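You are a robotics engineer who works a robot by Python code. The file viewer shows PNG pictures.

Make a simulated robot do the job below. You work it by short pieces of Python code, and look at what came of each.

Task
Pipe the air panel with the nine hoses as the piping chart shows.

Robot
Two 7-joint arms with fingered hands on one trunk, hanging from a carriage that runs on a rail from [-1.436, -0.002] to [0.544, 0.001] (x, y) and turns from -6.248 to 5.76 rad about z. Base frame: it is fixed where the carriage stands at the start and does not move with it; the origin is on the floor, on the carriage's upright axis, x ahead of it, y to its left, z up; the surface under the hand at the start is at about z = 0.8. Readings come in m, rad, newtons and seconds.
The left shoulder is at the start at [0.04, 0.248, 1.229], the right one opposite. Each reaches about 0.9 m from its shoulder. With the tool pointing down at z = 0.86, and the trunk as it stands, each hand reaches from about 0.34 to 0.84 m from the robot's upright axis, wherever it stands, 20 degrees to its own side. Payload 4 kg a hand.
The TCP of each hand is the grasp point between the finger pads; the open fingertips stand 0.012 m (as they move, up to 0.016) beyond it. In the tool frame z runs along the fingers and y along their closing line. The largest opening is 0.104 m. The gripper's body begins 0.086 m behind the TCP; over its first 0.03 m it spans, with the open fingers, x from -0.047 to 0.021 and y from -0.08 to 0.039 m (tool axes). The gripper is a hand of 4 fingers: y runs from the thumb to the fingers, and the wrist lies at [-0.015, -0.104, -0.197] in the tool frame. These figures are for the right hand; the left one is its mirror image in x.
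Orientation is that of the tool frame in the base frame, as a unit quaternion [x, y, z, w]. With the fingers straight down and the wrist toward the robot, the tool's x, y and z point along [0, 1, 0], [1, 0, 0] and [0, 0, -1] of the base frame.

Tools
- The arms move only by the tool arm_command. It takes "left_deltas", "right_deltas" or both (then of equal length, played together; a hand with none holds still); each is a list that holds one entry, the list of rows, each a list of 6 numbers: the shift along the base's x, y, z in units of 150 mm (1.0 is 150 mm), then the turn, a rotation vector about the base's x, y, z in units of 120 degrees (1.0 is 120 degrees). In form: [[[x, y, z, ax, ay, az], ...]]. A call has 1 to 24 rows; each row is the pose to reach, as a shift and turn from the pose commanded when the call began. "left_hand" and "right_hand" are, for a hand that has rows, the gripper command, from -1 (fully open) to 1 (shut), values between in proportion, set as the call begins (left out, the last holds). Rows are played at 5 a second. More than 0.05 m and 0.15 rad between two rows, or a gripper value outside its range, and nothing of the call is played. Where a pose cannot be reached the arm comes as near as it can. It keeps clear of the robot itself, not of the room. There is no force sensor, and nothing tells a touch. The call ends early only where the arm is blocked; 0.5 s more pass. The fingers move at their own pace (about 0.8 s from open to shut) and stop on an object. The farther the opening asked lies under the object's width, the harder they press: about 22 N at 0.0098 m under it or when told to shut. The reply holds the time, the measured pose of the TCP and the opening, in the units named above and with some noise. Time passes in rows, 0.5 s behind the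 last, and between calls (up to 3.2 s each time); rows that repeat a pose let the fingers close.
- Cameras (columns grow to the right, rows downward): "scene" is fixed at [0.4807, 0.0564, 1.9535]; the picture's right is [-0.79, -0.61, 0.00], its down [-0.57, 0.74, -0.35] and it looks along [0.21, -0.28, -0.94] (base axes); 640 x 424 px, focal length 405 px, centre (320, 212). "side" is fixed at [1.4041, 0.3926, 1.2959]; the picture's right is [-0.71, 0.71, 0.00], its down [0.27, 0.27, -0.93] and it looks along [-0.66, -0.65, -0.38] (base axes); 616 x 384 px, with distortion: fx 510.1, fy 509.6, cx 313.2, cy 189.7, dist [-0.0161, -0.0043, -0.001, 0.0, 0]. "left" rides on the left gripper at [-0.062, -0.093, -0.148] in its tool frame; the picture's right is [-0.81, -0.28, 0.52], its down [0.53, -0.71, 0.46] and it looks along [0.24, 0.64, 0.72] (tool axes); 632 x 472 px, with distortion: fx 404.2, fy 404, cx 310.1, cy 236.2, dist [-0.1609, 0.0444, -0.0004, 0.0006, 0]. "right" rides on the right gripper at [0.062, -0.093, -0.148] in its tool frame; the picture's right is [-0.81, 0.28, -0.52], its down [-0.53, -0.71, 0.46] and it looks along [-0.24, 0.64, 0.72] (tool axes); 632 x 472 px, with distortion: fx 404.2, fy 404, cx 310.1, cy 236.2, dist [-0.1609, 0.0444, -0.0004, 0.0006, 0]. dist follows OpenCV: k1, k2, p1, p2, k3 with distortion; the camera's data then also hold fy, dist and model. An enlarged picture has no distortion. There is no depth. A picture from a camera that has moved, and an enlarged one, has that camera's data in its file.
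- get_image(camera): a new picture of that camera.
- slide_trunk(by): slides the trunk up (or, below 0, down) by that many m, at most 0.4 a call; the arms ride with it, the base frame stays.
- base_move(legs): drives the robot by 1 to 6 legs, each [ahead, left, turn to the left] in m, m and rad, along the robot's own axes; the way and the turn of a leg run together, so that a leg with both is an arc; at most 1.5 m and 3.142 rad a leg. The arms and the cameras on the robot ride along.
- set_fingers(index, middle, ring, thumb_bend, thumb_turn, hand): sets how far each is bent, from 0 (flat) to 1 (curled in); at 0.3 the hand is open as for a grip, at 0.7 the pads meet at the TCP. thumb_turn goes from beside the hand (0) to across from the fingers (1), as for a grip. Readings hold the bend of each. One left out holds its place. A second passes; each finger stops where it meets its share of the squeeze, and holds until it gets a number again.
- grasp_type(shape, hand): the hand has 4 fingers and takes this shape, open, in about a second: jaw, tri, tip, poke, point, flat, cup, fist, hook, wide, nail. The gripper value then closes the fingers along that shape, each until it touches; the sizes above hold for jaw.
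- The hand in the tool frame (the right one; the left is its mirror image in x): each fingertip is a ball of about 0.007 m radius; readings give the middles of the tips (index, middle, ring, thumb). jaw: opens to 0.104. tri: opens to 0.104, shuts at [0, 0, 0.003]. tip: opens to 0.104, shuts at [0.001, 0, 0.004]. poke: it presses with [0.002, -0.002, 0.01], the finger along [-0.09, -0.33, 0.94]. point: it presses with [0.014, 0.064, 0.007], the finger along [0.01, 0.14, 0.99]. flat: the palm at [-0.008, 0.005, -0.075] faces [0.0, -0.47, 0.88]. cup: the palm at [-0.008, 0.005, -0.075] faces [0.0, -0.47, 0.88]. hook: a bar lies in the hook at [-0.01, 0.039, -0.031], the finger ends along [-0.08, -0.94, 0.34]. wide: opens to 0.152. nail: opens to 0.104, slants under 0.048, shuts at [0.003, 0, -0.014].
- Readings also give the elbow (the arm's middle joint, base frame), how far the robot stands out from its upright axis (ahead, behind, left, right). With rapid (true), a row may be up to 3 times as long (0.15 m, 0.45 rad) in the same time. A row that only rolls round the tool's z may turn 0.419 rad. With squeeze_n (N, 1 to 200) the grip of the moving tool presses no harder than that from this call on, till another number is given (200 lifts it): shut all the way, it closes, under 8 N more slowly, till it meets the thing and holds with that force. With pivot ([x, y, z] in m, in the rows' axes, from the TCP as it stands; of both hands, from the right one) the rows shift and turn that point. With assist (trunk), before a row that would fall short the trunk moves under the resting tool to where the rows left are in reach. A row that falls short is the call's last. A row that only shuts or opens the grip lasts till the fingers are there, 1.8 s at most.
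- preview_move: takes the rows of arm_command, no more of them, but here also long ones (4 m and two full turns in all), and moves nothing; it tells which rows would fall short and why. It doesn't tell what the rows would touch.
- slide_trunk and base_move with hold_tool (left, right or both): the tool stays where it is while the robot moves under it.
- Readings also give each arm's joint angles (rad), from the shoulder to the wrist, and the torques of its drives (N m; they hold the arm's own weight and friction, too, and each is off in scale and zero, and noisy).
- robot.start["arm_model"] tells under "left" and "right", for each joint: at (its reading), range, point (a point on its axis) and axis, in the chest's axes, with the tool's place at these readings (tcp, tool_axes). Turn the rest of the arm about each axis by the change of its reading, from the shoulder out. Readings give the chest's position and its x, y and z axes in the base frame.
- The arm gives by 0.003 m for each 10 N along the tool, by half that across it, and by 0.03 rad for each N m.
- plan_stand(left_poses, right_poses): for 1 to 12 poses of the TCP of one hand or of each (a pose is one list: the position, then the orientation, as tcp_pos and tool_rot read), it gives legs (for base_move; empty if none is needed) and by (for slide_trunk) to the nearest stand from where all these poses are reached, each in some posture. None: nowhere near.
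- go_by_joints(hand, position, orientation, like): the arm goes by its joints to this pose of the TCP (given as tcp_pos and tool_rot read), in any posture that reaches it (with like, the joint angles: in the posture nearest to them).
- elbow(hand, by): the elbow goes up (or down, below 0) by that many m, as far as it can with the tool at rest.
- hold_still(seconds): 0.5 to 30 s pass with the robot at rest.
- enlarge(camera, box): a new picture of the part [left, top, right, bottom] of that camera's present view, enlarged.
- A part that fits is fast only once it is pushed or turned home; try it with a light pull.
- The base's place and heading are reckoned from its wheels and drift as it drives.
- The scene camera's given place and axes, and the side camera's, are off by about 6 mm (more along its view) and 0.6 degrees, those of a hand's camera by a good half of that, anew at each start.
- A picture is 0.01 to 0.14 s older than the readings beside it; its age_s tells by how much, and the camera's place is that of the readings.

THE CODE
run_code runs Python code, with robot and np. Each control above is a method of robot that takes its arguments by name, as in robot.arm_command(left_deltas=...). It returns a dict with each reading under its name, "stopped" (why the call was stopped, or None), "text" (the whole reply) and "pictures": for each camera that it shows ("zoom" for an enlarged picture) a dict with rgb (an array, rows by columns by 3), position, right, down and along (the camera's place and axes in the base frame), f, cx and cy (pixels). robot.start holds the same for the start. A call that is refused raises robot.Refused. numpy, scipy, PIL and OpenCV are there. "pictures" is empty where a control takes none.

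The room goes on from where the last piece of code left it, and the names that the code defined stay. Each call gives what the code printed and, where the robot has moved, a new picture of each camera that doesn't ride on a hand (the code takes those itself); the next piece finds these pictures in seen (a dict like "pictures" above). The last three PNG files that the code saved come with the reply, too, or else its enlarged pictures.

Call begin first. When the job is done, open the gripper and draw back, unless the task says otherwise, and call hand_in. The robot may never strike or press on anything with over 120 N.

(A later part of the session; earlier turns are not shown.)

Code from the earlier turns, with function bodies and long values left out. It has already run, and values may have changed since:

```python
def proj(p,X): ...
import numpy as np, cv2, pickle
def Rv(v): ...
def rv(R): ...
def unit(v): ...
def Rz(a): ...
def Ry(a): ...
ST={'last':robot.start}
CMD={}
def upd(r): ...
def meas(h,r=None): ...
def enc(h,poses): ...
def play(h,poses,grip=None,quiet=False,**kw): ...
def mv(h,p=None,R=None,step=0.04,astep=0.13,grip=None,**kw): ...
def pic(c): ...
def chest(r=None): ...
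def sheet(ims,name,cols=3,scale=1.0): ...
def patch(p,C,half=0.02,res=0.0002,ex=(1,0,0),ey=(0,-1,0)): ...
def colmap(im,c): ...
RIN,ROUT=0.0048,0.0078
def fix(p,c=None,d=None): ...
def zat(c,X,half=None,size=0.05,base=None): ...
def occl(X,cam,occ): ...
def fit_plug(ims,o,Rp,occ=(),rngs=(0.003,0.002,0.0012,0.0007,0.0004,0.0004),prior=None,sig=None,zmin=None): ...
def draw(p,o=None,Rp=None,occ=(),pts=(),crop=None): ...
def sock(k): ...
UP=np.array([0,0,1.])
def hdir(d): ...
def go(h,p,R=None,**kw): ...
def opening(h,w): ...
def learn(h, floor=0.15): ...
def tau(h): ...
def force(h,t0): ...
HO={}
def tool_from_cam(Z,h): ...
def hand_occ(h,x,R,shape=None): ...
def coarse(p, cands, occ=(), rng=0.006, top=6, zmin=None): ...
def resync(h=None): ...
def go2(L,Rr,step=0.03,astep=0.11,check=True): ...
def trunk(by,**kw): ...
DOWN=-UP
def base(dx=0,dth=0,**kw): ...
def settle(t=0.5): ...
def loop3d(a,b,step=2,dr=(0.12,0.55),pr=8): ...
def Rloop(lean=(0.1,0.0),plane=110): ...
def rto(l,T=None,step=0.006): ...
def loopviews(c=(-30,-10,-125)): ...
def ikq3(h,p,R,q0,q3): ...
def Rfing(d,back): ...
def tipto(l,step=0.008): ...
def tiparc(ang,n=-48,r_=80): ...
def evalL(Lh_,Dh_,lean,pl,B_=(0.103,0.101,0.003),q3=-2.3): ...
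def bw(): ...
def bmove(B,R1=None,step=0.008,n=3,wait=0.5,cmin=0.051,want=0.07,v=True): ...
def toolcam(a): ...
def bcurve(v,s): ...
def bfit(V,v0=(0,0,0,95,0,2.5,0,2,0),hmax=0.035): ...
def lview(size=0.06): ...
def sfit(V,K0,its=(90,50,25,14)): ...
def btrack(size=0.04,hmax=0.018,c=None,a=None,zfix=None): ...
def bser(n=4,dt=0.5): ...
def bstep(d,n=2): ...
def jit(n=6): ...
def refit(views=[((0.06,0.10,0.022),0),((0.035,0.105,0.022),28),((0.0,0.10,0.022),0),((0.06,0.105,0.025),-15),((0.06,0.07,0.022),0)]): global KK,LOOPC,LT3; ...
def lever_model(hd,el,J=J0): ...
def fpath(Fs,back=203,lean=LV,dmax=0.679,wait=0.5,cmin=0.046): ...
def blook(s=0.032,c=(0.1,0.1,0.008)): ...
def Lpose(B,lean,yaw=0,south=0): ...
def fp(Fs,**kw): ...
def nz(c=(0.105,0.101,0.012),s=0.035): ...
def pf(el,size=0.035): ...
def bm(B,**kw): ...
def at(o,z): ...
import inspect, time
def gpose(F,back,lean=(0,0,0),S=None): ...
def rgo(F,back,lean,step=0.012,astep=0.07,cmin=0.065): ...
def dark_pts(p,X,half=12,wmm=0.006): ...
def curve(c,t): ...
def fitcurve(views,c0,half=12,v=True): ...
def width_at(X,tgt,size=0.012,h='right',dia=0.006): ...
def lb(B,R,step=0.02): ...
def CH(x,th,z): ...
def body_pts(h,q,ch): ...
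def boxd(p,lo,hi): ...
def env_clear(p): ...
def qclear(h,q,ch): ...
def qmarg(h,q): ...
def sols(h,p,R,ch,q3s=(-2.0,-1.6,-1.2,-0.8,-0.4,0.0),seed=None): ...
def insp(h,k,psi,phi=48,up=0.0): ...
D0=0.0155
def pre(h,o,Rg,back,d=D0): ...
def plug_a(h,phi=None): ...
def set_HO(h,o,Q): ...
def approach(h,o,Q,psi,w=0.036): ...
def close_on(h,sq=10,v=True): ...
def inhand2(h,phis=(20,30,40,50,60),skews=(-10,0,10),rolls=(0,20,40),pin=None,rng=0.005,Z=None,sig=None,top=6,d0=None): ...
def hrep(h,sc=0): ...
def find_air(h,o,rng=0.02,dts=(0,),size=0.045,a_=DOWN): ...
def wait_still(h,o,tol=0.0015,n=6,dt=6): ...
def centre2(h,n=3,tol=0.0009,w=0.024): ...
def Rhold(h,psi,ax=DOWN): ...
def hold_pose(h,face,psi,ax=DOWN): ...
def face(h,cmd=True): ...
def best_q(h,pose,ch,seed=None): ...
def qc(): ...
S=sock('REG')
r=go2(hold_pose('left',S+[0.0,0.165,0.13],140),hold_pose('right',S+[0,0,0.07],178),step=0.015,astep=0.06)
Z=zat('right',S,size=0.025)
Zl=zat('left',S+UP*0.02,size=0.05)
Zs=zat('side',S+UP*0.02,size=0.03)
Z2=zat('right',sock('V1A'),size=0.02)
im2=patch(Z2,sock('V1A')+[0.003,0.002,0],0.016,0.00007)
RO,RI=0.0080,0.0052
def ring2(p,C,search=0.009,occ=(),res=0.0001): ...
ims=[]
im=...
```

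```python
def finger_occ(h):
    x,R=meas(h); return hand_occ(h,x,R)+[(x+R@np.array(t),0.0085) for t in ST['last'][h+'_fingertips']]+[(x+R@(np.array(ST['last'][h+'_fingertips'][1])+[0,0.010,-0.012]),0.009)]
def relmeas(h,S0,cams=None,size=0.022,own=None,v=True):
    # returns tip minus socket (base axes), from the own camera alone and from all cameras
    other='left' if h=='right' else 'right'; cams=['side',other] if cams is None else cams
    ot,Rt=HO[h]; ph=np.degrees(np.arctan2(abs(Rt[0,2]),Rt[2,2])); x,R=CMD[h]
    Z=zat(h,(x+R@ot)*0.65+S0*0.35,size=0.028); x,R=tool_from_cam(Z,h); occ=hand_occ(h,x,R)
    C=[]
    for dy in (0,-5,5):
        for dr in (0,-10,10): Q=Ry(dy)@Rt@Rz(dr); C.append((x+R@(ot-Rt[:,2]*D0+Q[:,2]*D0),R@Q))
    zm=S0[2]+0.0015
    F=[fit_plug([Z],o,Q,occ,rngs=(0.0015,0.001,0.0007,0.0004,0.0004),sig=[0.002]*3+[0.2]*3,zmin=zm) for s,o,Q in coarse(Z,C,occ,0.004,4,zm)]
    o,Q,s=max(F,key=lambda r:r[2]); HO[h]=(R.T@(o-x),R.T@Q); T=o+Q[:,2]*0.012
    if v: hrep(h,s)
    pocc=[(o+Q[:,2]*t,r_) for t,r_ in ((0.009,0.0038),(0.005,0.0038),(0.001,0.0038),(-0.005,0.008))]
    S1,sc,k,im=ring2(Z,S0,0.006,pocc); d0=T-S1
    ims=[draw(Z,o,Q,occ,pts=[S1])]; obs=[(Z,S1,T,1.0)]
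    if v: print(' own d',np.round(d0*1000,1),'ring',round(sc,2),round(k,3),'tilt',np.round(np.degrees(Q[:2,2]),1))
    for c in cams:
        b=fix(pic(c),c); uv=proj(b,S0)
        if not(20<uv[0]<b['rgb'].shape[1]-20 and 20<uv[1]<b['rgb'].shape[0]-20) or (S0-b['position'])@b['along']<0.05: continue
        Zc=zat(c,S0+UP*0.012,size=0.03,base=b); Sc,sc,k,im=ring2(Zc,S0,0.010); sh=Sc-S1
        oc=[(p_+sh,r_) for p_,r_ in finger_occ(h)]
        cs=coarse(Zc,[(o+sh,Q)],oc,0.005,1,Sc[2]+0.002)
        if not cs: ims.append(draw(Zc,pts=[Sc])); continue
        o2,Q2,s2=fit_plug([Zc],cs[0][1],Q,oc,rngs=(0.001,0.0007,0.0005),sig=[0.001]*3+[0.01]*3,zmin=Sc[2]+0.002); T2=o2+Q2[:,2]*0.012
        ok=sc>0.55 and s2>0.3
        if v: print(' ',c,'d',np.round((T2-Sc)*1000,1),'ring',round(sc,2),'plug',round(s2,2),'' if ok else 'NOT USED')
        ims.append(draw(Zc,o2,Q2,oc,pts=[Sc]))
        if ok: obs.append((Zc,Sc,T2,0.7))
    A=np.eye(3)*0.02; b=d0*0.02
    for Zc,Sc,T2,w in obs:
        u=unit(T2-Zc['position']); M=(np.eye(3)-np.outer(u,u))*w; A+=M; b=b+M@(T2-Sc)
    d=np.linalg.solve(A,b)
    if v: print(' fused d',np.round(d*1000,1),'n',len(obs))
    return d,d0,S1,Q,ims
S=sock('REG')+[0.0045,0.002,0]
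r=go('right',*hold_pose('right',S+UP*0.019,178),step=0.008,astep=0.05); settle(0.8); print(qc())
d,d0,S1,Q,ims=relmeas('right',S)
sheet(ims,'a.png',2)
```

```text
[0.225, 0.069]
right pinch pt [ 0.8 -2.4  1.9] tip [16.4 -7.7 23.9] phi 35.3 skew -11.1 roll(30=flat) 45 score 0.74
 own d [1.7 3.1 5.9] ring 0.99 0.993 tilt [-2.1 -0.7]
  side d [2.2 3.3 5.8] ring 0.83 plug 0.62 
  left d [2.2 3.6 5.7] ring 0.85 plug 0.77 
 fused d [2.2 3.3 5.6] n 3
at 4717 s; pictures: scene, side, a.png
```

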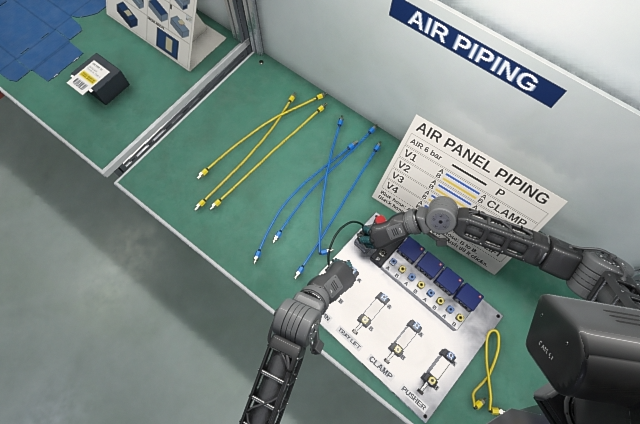

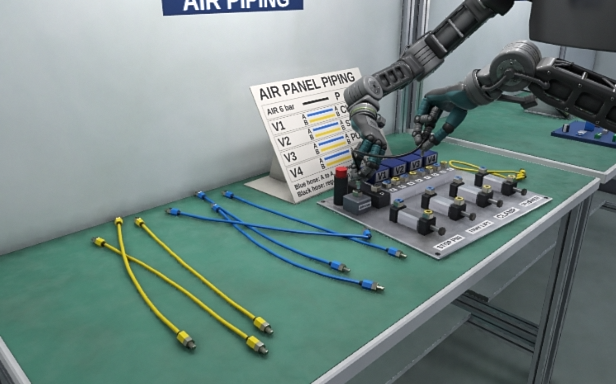

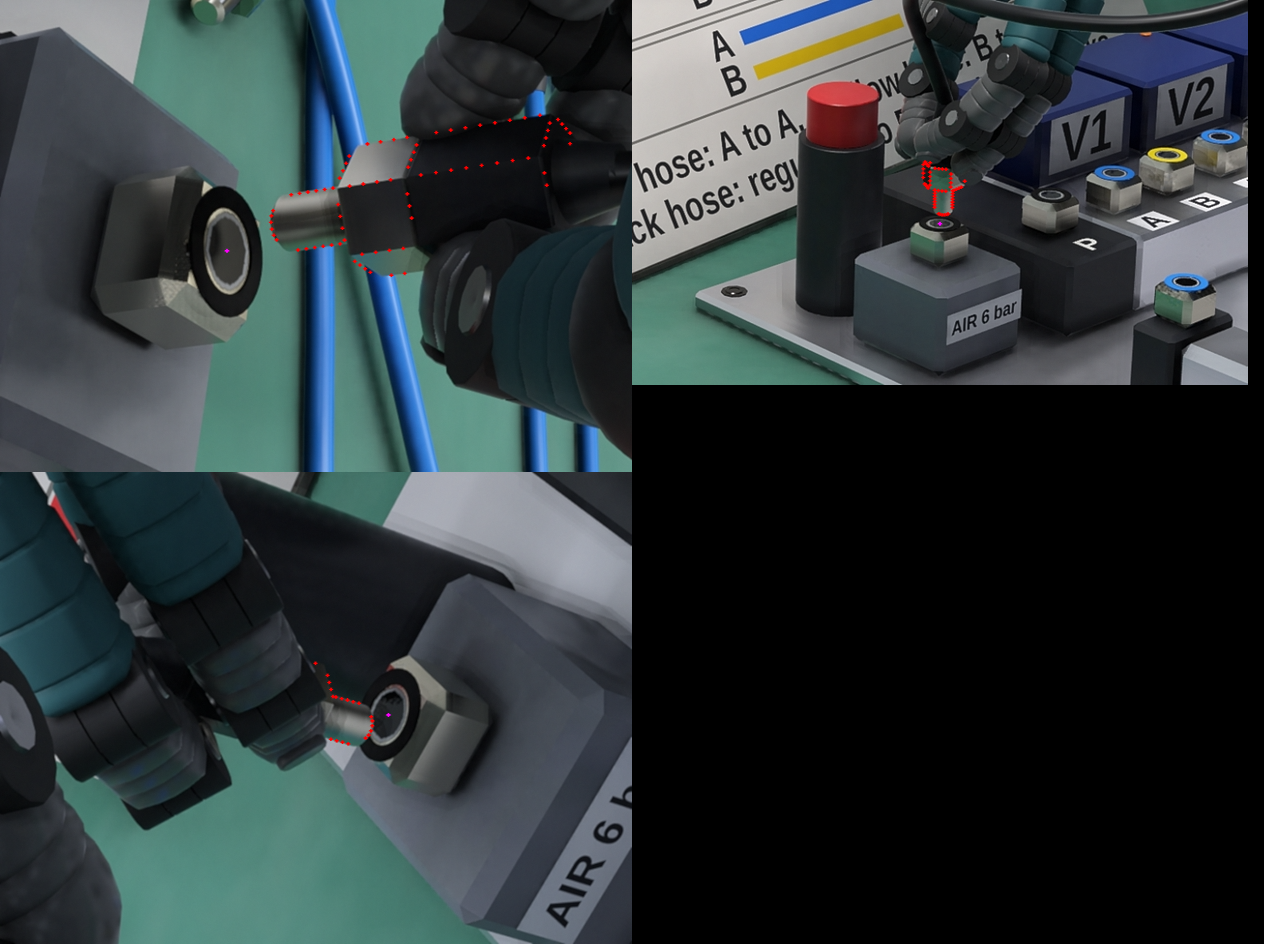

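```python
def correct(h,d,Q,zt):
    x,R=CMD[h]; tip=x+R@(HO[h][0]+HO[h][1][:,2]*0.012); w=np.cross(Q[:,2],DOWN); R2=Rv(w)@R if np.linalg.norm(w)>0.015 else R
    tip2=tip-d*[1,1,0]+UP*(zt-d[2]); return mv(h,tip2-R2@(HO[h][0]+HO[h][1][:,2]*0.012),R2,step=0.003,astep=0.03)
def tavg(h,n=3):
    T=[]
    for i in range(n): settle(0.5); T.append(tau(h))
    return np.mean(T,axis=0)
correct('right',d,Q,0.003); settle(0.8)
d,d0,S1,Q,ims=relmeas('right',S1)
if np.hypot(*d[:2])>0.0005:
    correct('right',d,Q,0.0025); settle(0.8); d,d0,S1,Q,ims=relmeas('right',S1)
ims2=[]
if np.hypot(*d[:2])<0.0009:
    x0,R0=CMD['right']; x0=x0-d*[1,1,0]*0.7; ztouch=d[2]
    mv('right',x0+DOWN*(ztouch-0.001),R0,step=0.001); t00=tavg('right',1)
    for dep in (0.002,0.004,0.006):
        mv('right',x0+DOWN*(ztouch+dep),R0,step=0.001); print(dep,np.round(force('right',t00),1),np.round((meas('right')[0]-CMD['right'][0])*1000,1))
    ims2=[zat('right',S1+UP*0.008,size=0.028)['rgb'],zat('side',S1+UP*0.012,size=0.03)['rgb']]
sheet(ims[:2]+ims2,'a.png',2)
```

```text
right pinch pt [ 0.8 -2.3  2. ] tip [16.5 -7.7 23.9] phi 35.7 skew -11.2 roll(30=flat) 45 score 0.76
 own d [-0.7  0.3  3.5] ring 0.99 0.991 tilt [-0.3 -0.3]
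  side d [-0.1  0.4  3.8] ring 0.84 plug 0.63 
  left d [-0.3  0.8  3.4] ring 0.83 plug 0.81 
 fused d [-0.4  0.4  3.4] n 3
right pinch pt [ 0.7 -2.2  2.2] tip [16.4 -7.6 24.1] phi 35.7 skew -11.2 roll(30=flat) 45 score 0.77
 own d [0.  0.7 2. ] ring 0.97 0.987 tilt [-0.4 -0.4]
  side d [0.  0.7 2.9] ring 0.78 plug 0.63 
  left d [-0.3  0.7  2.1] ring 0.82 plug 0.82 
 fused d [-0.4  0.5  2.3] n 3
0.002 [-2.5 -0.1  2.2] [-0.2 -1.6 -0.1]
0.004 [-1.2  0.2  3.1] [ 0.6 -1.1  1. ]
0.006 [-1.1  0.   4.8] [ 1.  -1.2  2.3]
at 4723 s; pictures: scene, side, a.png
```

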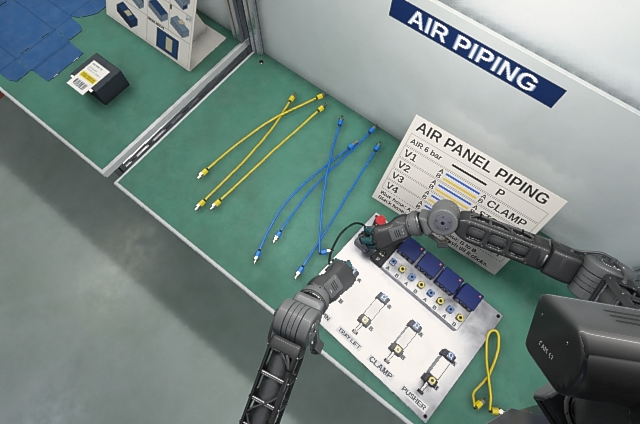

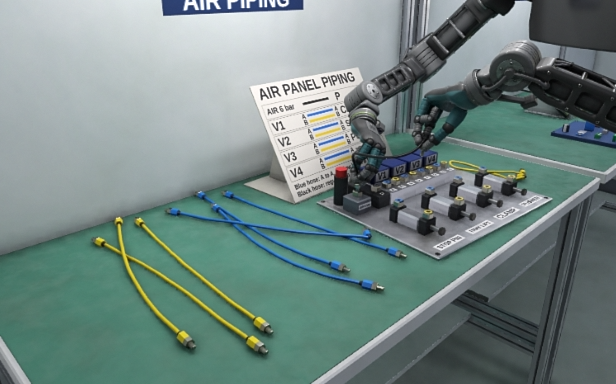

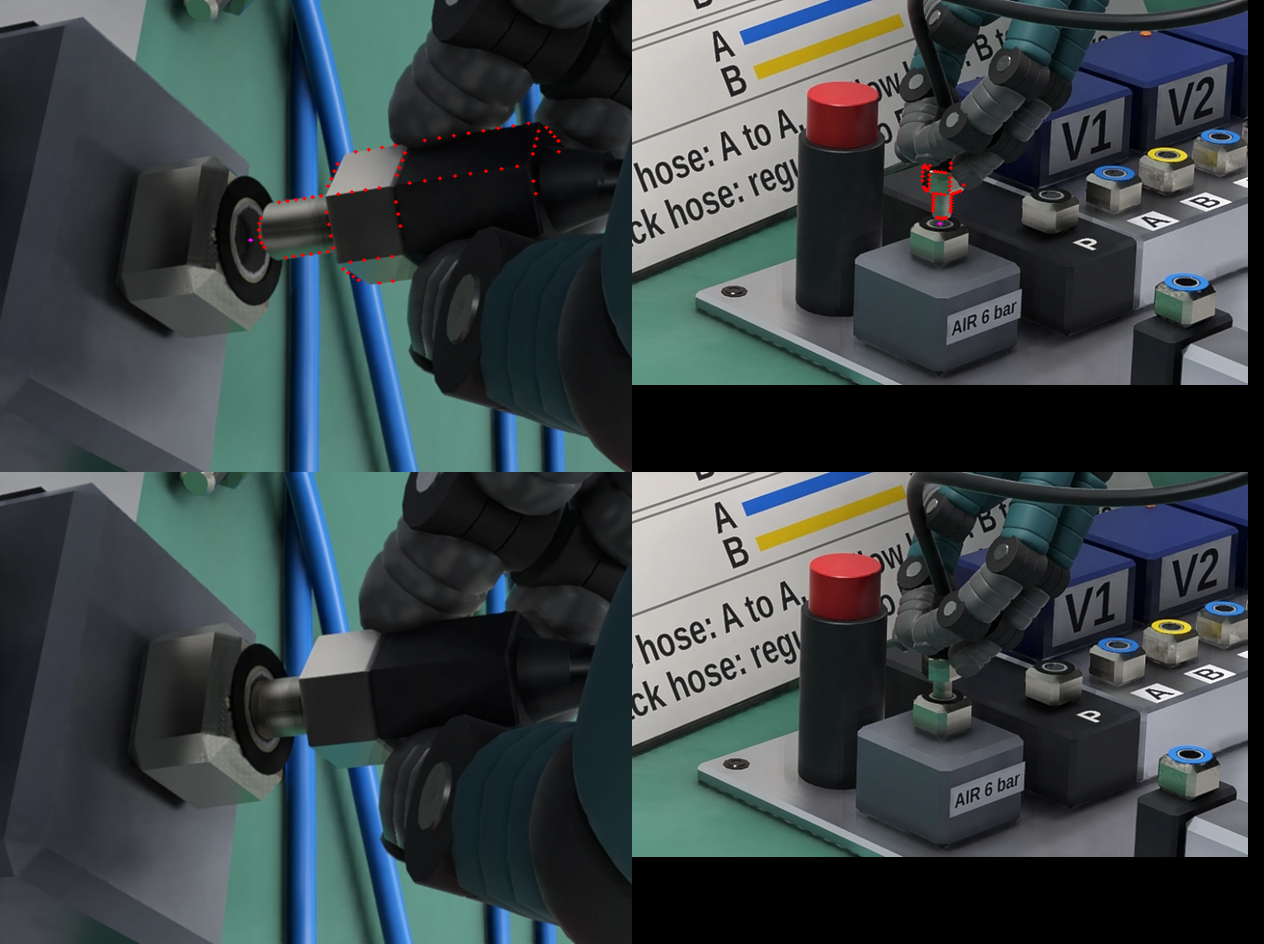

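```python
def gap(h,S1,guess,Q=None):
    # height of the plug's face over the ring, by the own camera (axis taken to be over the socket)
    Z=zat(h,S1+UP*0.010,size=0.028); x,R=tool_from_cam(Z,h); occ=hand_occ(h,x,R); Q=R@HO[h][1] if Q is None else Q
    o=x+R@HO[h][0]; cs=coarse(Z,[(o,Q@Rz(dr)) for dr in (0,-10,10)],occ,0.005,3,S1[2]+0.001)
    o,Q,s=max([fit_plug([Z],c[1],c[2],occ,rngs=(0.001,0.0007,0.0004,0.0004),sig=[0.001]*3+[0.1]*3,zmin=S1[2]+0.001) for c in cs],key=lambda r:r[2])
    pocc=[(o+Q[:,2]*t,r_) for t,r_ in ((0.004,0.0038),(0.001,0.0038),(-0.006,0.0085))]
    S2,sc,k,im=ring2(Z,S1,0.004,pocc)
    c=Z['position']; dh=np.linalg.norm((S2-c)[:2]); o2=c+(o-c)*dh/np.linalg.norm((o-c)[:2]); g=o2[2]-S2[2]
    slip=R.T@(o-x)-HO[h][0]
    return g,s,sc,np.degrees(Q[:2,2]),slip@HO[h][1][:,2],draw(Z,o,Q,occ,pts=[S2])
ims=[]
for dep in (0.009,0.012,0.014,0.016):
    mv('right',x0+DOWN*(ztouch+dep),R0,step=0.001); F=force('right',t00); g,s,sc,tl,sl,im=gap('right',S1,0)
    print(dep,'F',np.round(F,1),np.round((meas('right')[0]-CMD['right'][0])*1000,1),'gap',round(g*1000,1),round(s,2),round(sc,2),'tilt',np.round(tl,1),'slip',round(sl*1000,1)); ims.append(im)
    if F[2]>25: break
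sheet(ims,'a.png',2)
```

```text
0.009 F [-2.5 -0.4  7.3] [ 1.8 -1.5  1.4] gap 6.3 0.78 0.93 tilt [0.4 1.6] slip -0.7
0.012 F [-1.8  0.8  8.3] [ 2.7 -1.1  4.2] gap 5.8 0.77 0.96 tilt [-0.8  1.7] slip -0.9
0.014 F [-2.2  0.4 10. ] [ 3.  -0.1  5.2] gap 5.3 0.78 0.93 tilt [-2.   1.9] slip -1.3
0.016 F [-1.5  0.7 11.8] [ 2.  -1.6  5.4] gap 5.1 0.8 0.94 tilt [-2.4  1.4] slip -1.6
at 4726 s; pictures: scene, side, a.png
```

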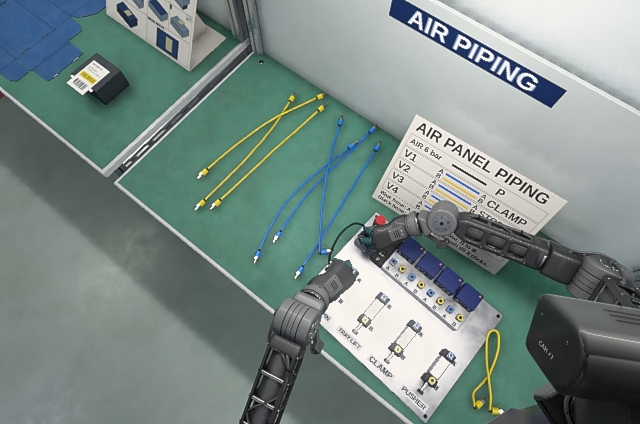

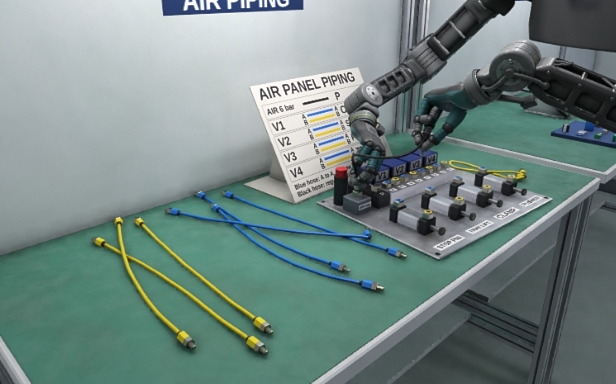

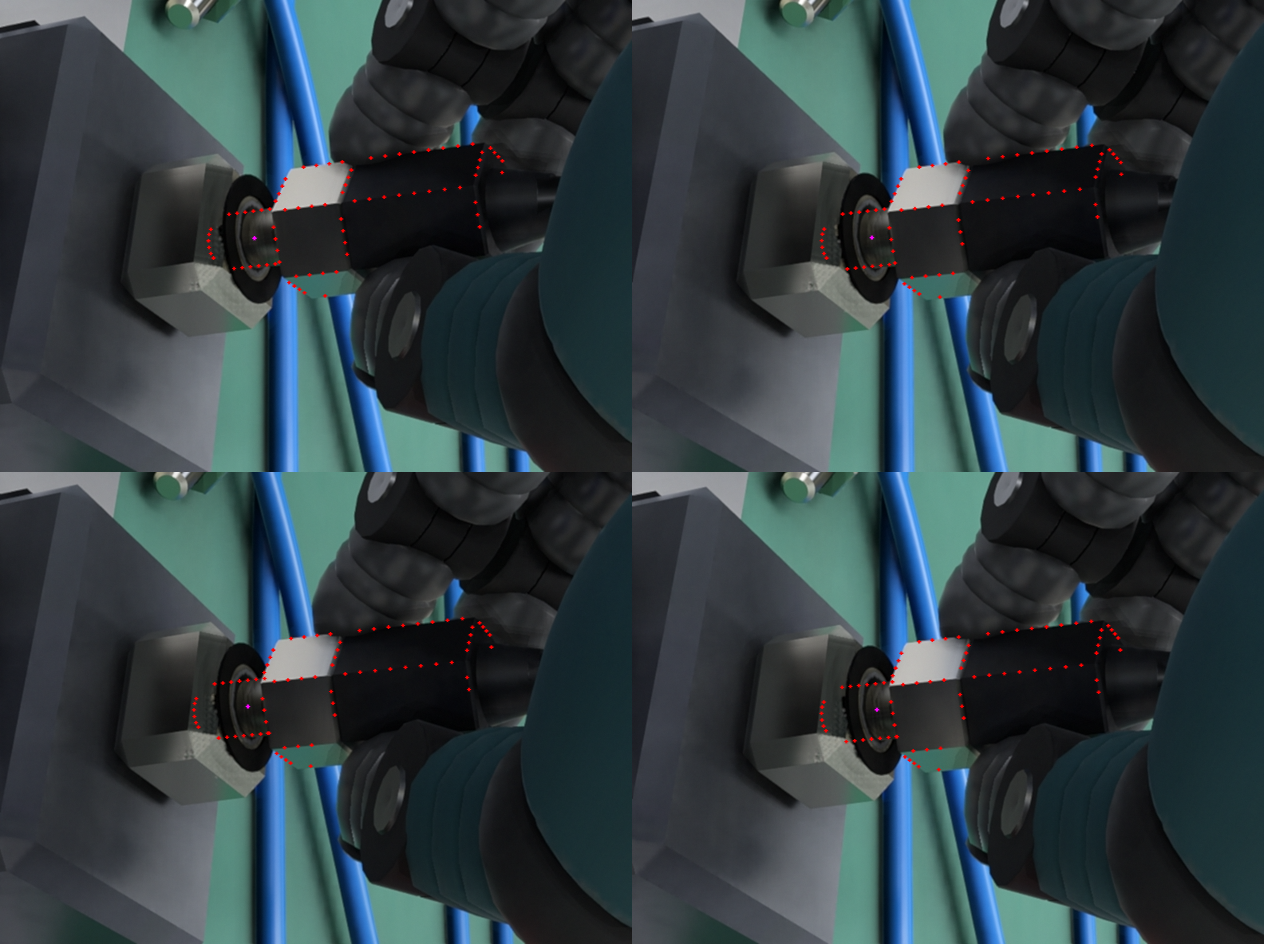

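```python
x,R=meas('right'); wd=rv(R@R0.T); print('defl',np.round((x-CMD['right'][0])*1000,1),np.round(np.degrees(wd),1),ST['last']['right_fingertips'])
ims=[]
r=play('right',[CMD['right']]*2,grip=1.0,squeeze_n=200); print(r['right_opening'])
lat=np.array([-0.0025,0.0003,0]); 
for dep,k in ((0.016,1.0),(0.019,1.25),(0.022,1.5),(0.025,1.75)):
    mv('right',x0+DOWN*(ztouch+dep)+lat*k,Rv(-wd*k)@R0,step=0.001,astep=0.02); F=force('right',t00); g,s,sc,tl,sl,im=gap('right',S1,0); x,R=meas('right')
    print(dep,'F',np.round(F,1),np.round((x-x0)*1000,1),np.round(np.degrees(rv(R@R0.T)),1),'gap',round(g*1000,1),round(s,2),round(sc,2),'tilt',np.round(tl,1),'slip',round(sl*1000,1)); ims.append(im)
    if F[2]>25 or g<0.001: break
sheet(ims,'a.png',2)
```

```text
defl [ 2.  -1.6  5.4] [ 0.1 -0.2 -0.1] [[0.0082, 0.0108, 0.0039], [-0.0092, 0.0091, 0.0028], [-0.0244, -0.0033, -0.064], [-0.0029, -0.0108, 0.0016]]
0.0063
0.016 F [1.4 1.5 9.3] [  0.4  -0.7 -13.9] [ 0.1 -0.1 -0.3] gap 4.5 0.82 0.93 tilt [ 1.4 -1.7] slip -2.4
0.019 F [-0.3  0.9 14.5] [ -0.3  -0.9 -14.4] [ 0.1 -0.4 -0.2] gap 4.1 0.79 0.85 tilt [ 2.5 -2.2] slip -3.5
0.022 F [-1.6  0.2 15.3] [ -0.7  -1.  -15.7] [ 0.2 -0.2 -0.1] gap 2.2 0.86 0.81 tilt [ 3.  -2.1] slip -3.9
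0.025 F [-1.5 -0.3 14.7] [  0.4  -0.4 -18.7] [-0.1 -0.1  0.3] gap 0.4 0.86 0.64 tilt [ 0.2 -4.5] slip -3.9
at 4730 s; pictures: scene, side, a.png
```

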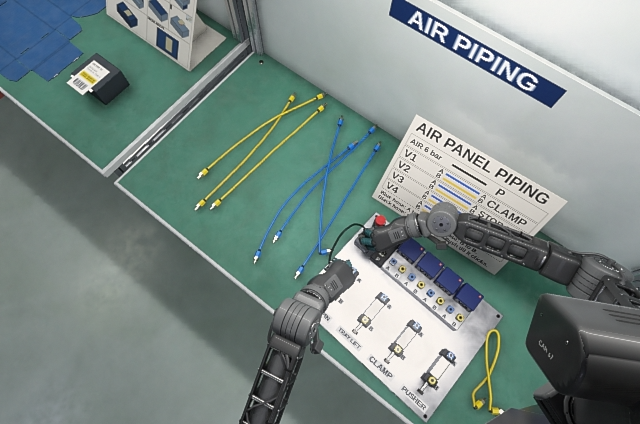

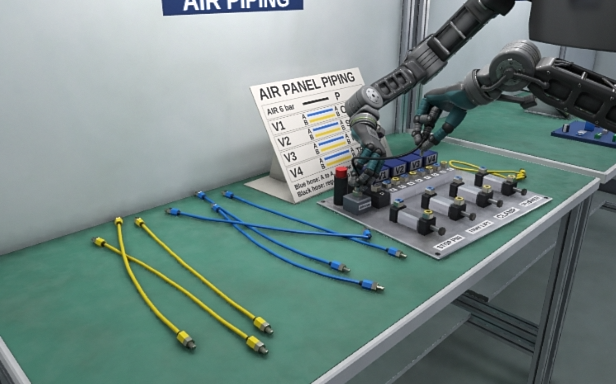

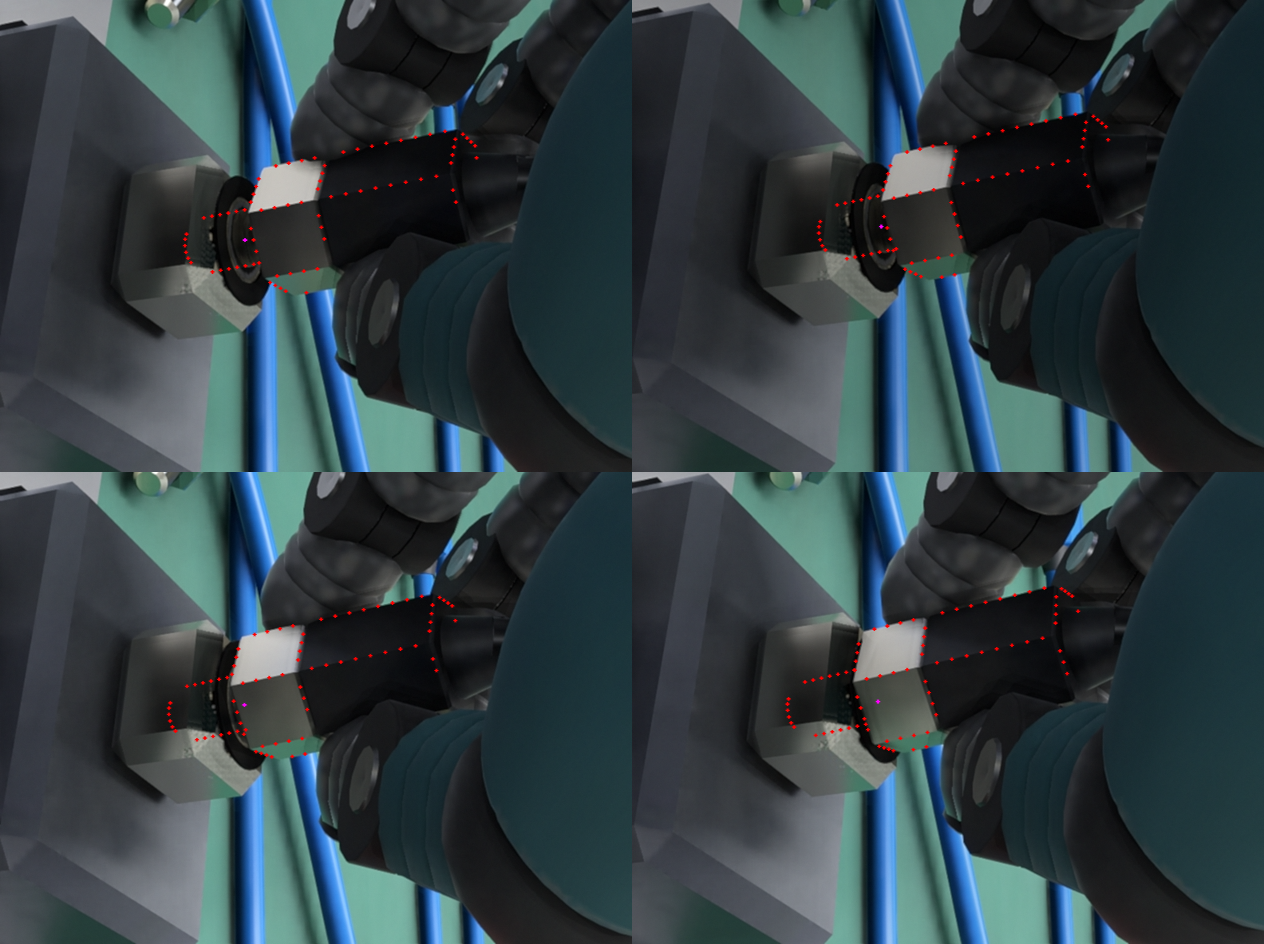

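```python
ims=[]
xc,Rc=CMD['right']
for dv,lab in (([0,-0.0013,0],'straighten'),([-0.001,-0.0013,-0.003],'seat')):
    mv('right',xc+dv,Rc,step=0.001); F=force('right',t00); g,s,sc,tl,sl,im=gap('right',S1,0); x,R=meas('right')
    print(lab,'F',np.round(F,1),np.round((x-x0)*1000,1),'gap',round(g*1000,1),round(s,2),round(sc,2),'tilt',np.round(tl,1),'slip',round(sl*1000,1)); ims.append(im)
xm=meas('right')[0]
for up,lab in ((0.001,'rest'),(0.006,'pull')):
    mv('right',np.array([x0[0]+0.0002*up*1000,x0[1]-0.0012,xm[2]+up]),R0,step=0.002); F=force('right',t00); g,s,sc,tl,sl,im=gap('right',S1,0); x,R=meas('right')
    print(lab,'F',np.round(F,1),np.round((x-x0)*1000,1),'gap',round(g*1000,1),round(s,2),round(sc,2),'tilt',np.round(tl,1),'slip',round(sl*1000,1)); ims.append(im)
ims.append(zat('side',S1+UP*0.012,size=0.03)['rgb'])
sheet(ims[1:],'a.png',2)
```

```text
straighten F [ 1.8  0.9 13.8] [  0.3  -0.5 -18.7] gap 0.3 0.86 0.65 tilt [-0.2 -4.6] slip -3.8
!! right stopped: None err 0.0122 0.012
ght_joint angles: [0.415, 0.649, -0.819, 1.588, 1.504, -0.648, -1.67]
right_joint torques: [3.41, 7.61, 0.7, -0.03, -0.78, -1.42, 0.12]
right_elbow: [0.0894, -0.4585, 1.0797]
right joints allow a turn about the tool's z of: [1.396, -3.84]
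trunk travel left (down, up): [-0.442, 0.321]
robot x, y, heading: [0.1137, 0.0012, -0.427]
stands out: [0.563, 0.094, 0.516, 0.51]
chest position: [0.1142, 0.0008, 1.321]
chest axes: [[0.9113, -0.4117, 0.0011], [0.4117, 0.9113, 0.0001], [-0.0011, 0.0003, 1.0]]
seat F [ 2.4  1.9 17.5] [  0.4  -2.7 -19.8] gap 1.5 0.87 0.6 tilt [ 0.2 -4. ] slip -4.7
rest F [-0.7 -1.3 16.7] [  0.4  -2.6 -19.8] gap 0.2 0.86 0.68 tilt [-0.5 -4.4] slip -4.6
pull F [ 4.1 -1.   7. ] [  0.3  -2.5 -19.3] gap 0.0 0.84 0.68 tilt [-0.5 -4.4] slip -4.3
at 4733 s; pictures: scene, side, a.png
```

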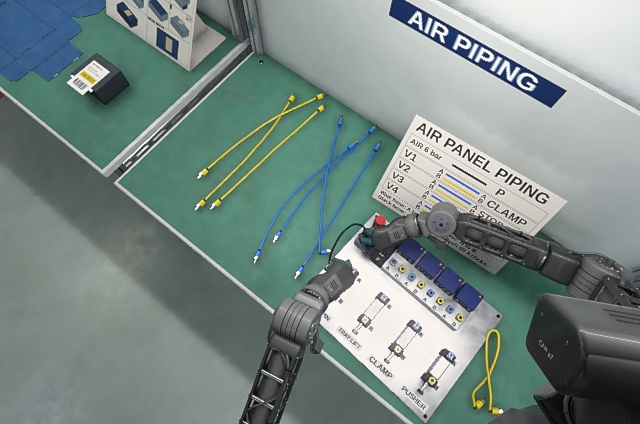

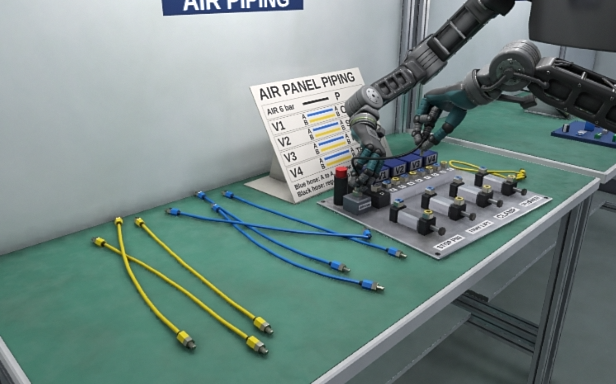

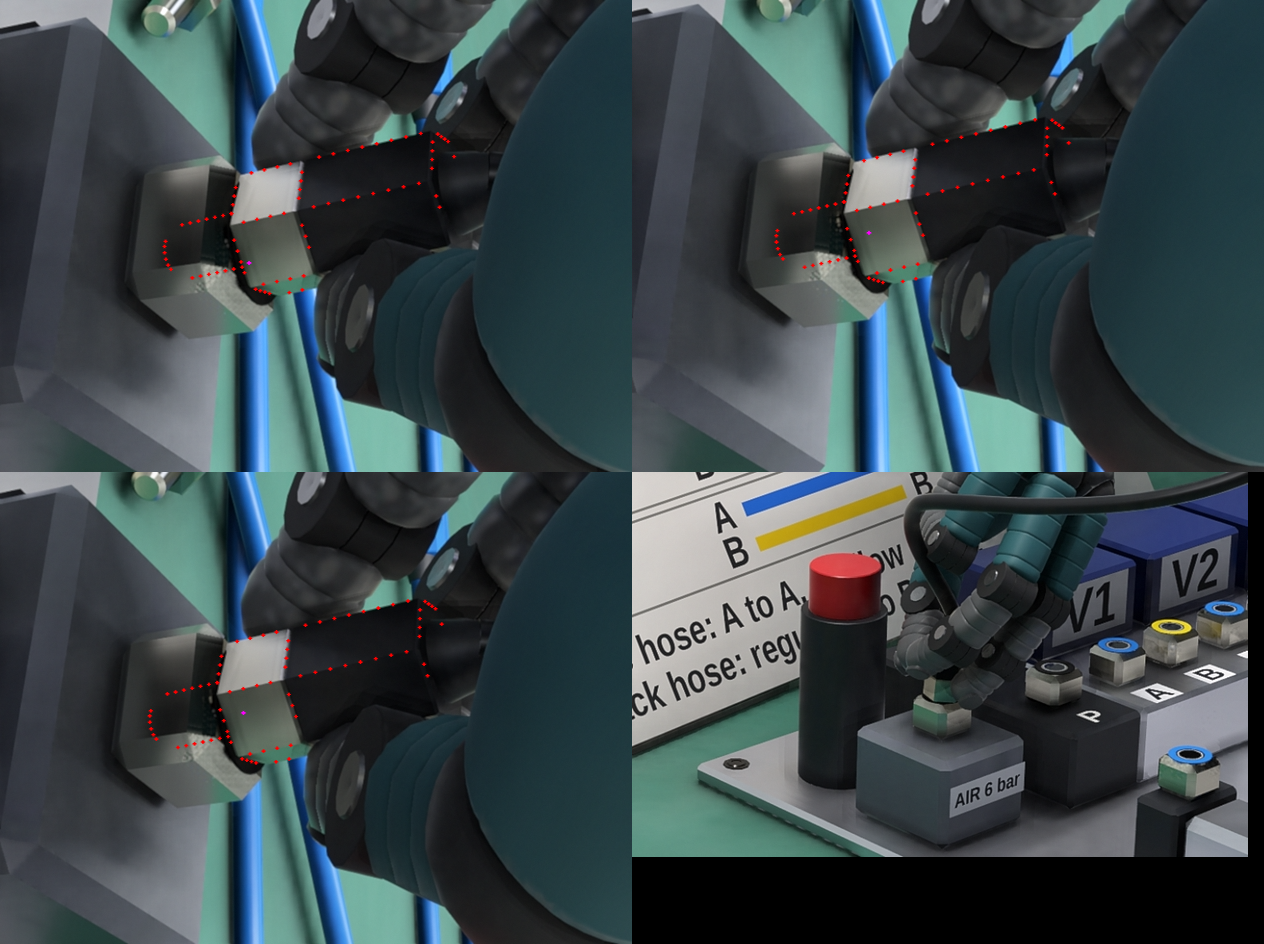

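```python
def push(h,d,n=None,w=None,**kw):
    # relative move under load: no re-syncing of my record
    d=np.array(d,float); n=n or max(1,int(np.ceil(np.linalg.norm(d)/0.0012))); p,R=CMD[h]; w=np.zeros(3) if w is None else np.array(w)
    ch=[(p+d*k/n,Rv(w*k/n)@R) for k in range(1,n+1)]; r=upd(robot.arm_command(**{h+'_deltas':[enc(h,ch)]},**kw)); CMD[h]=ch[-1]
    if r['stopped']: print('!! stopped',r['stopped'])
    return r
ims=[]
for dv in ([0.001,0,0.004],[0.001,0,0.003],[0.001,0,0.003]):
    push('right',dv); F=force('right',t00); g,s,sc,tl,sl,im=gap('right',S1,0); x,R=meas('right')
    print('F',np.round(F,1),np.round((x-x0)*1000,1),'gap',round(g*1000,1),round(s,2),round(sc,2),'tilt',np.round(tl,1),'slip',round(sl*1000,1)); ims.append(im)
    if F[2]<-6: break
sheet(ims,'a.png',2)
```

```text
F [ 1.5 -1.5  2.8] [  0.6  -0.9 -18. ] gap -0.0 0.92 0.66 tilt [-0.2 -3.9] slip -3.9
F [ 5.  -0.8 -2.8] [  0.3  -0.9 -17.6] gap -0.0 0.91 0.64 tilt [ 0.3 -3.7] slip -3.6
F [ 5.2 -0.7 -6.5] [  0.3  -1.7 -17.3] gap 1.6 0.87 0.63 tilt [ 2.9 -2.7] slip -3.4
at 4735 s; pictures: scene, side, a.png
```

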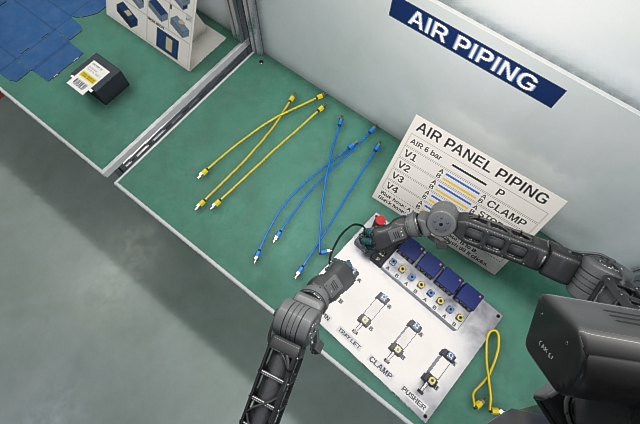

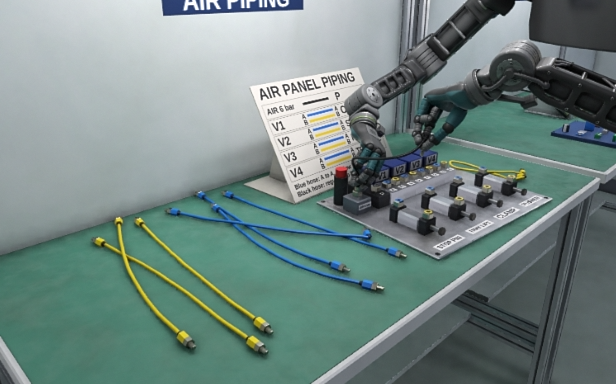

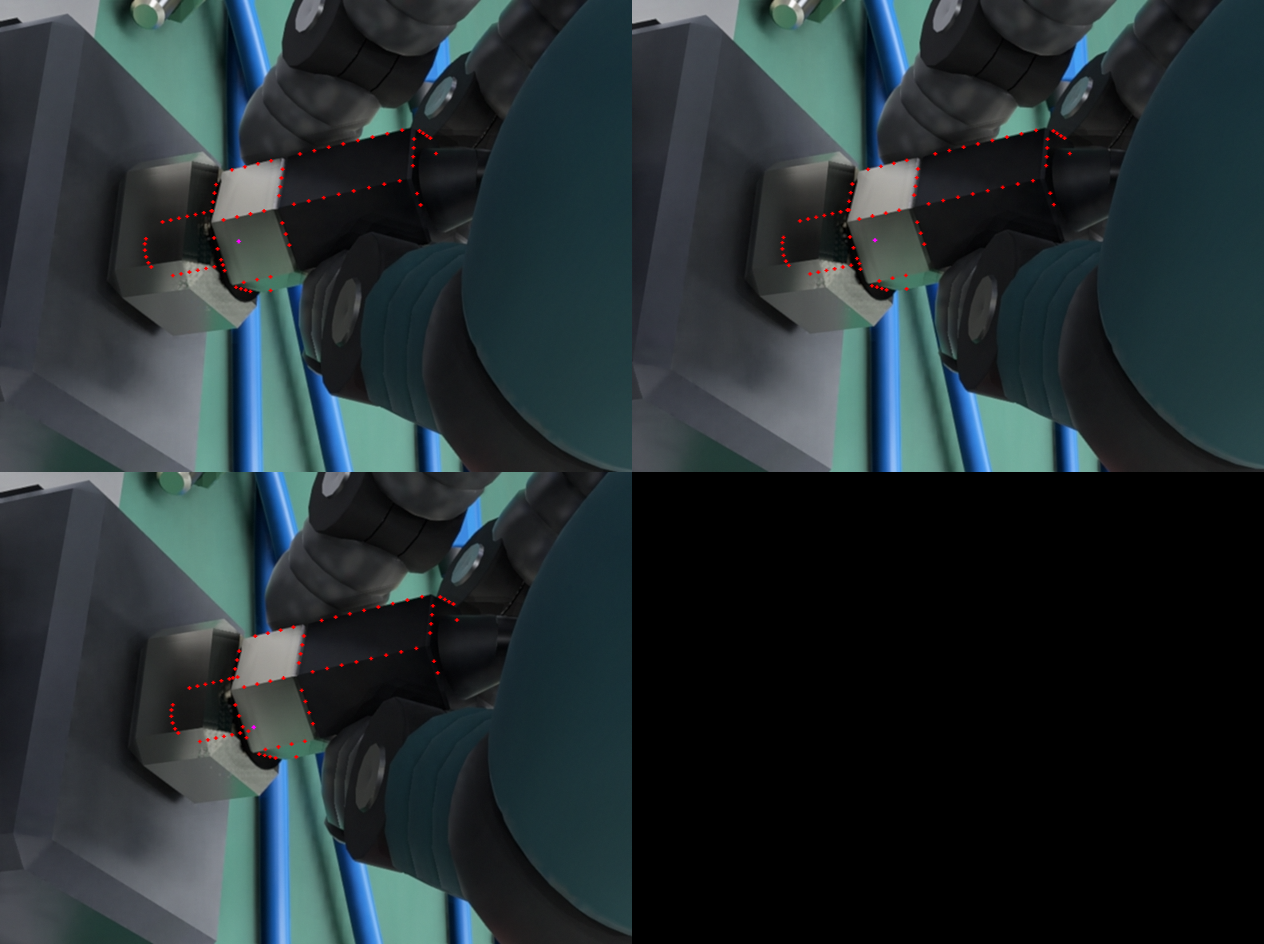

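```python
ims=[]
for dv in ([0.0,0,0.003],[0.001,0,0.003]):
    push('right',dv); settle(1.0); F=force('right',t00); g,s,sc,tl,sl,im=gap('right',S1,0); x,R=meas('right')
    print('F',np.round(F,1),np.round((x-x0)*1000,1),'gap',round(g*1000,1),round(s,2),round(sc,2),'tilt',np.round(tl,1),'slip',round(sl*1000,1)); ims.append(im)
    if F[2]<-12: break
ims.append(zat('side',S1+UP*0.012,size=0.03)['rgb'])
sheet(ims,'a.png',2)
```

```text
F [ 2.9 -2.7 -7. ] [ -1.2  -1.2 -17.1] gap -0.3 0.9 0.66 tilt [ 1.1 -4.2] slip -2.7
F [ 5.1 -1.4 -9. ] [  0.8  -1.3 -13.8] gap 0.1 0.8 0.62 tilt [ 1.8 -4.8] slip 0.0
at 4739 s; pictures: scene, side, a.png
```

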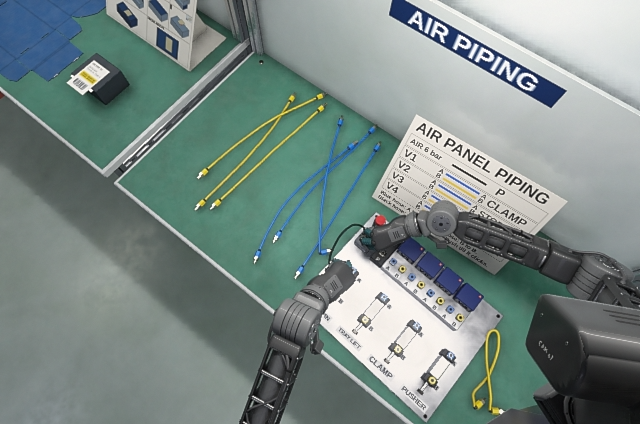

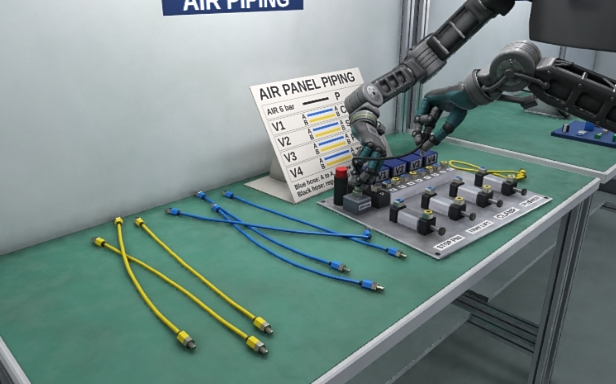

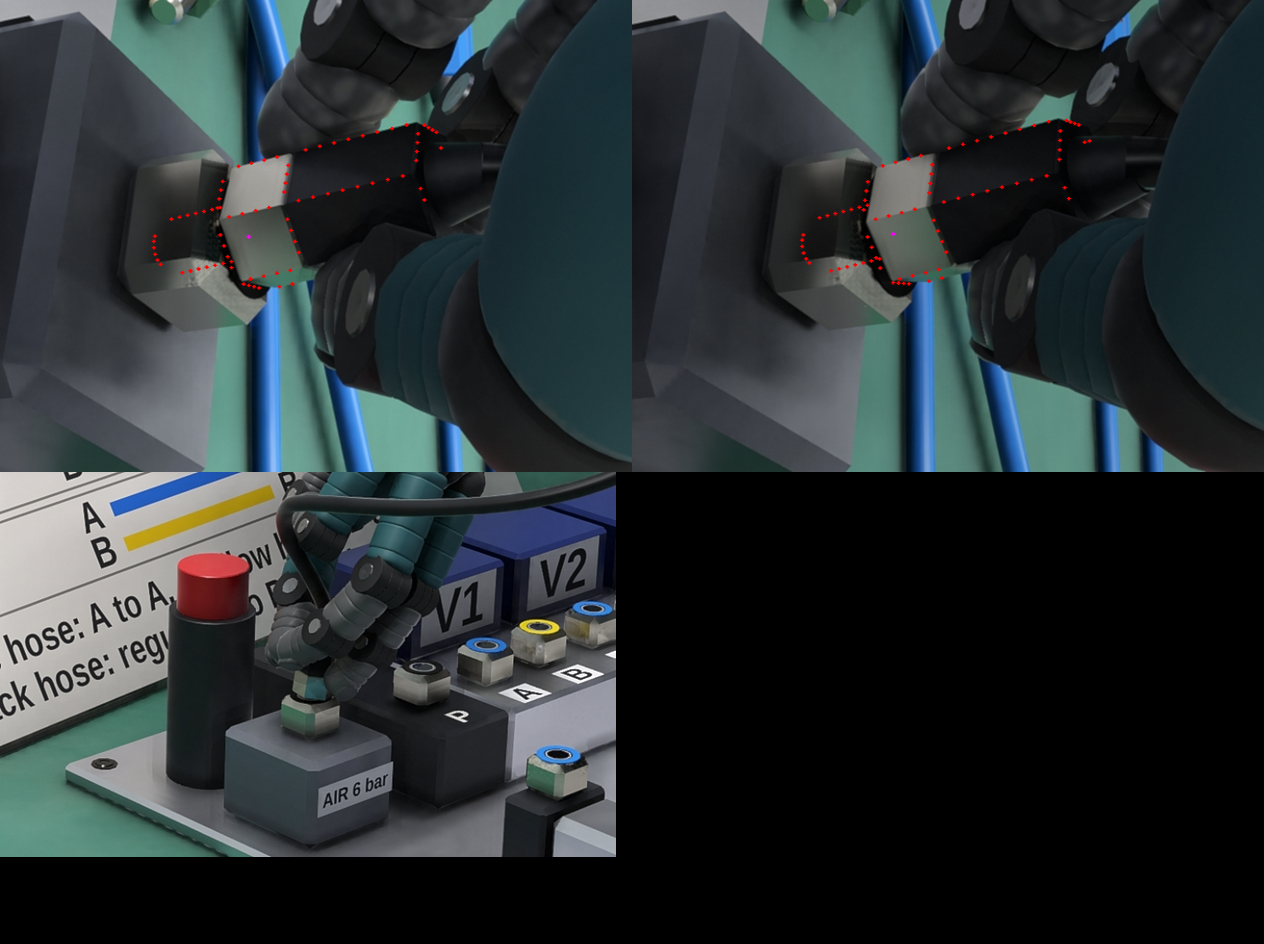

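```python
def let_go(h,psi,w=0.028):
    x,R=meas(h); push(h,(x-CMD[h][0])*0 + [0,0,-0.005],n=2)
    r=upd(robot.arm_command(**{h+'_deltas':[enc(h,[CMD[h]]*4)],h+'_hand':opening(h,w)})); settle(0.5); resync(h); x,R=CMD[h]
    mv(h,x+hdir(psi)*0.012+UP*0.008,step=0.005); mv(h,x+hdir(psi)*0.05+UP*0.035,step=0.01); learn(h)
let_go('right',178)
im0=zat('side',S1+UP*0.04,size=0.07)['rgb']
x,R=CMD['right']; r=go('right',np.array([0.42,-0.37,1.06]),R,step=0.02); print(qc())
iml=inhand2('left',phis=(20,28),skews=(-10,),rolls=(0,15,30,45))
S=sock('P')+[0.002,0.0045,0]
r=go('left',*hold_pose('left',S+[0.0,0.05,0.085],135),step=0.012,astep=0.05)
r=go('left',*hold_pose('left',S+UP*0.04,135),step=0.01,astep=0.05); settle(0.8); learn('left'); print(qc(),r['left_joint angles'])
sheet([im0,iml,zat('side',S+UP*0.04,size=0.08)['rgb'],pic('left')['rgb']],'a.png',2)
```

```text
[0.225, -0.029]
left pinch pt [-2.6  2.6  2.5] tip [-11.4  -0.3  28.3] phi 18.7 skew -6.1 roll(30=flat) 9 score 0.76
[0.138, -0.029] [0.525, 0.22, -0.925, 1.611, 0.838, -0.993, -0.852]
at 4752 s; pictures: scene, side, a.png
```

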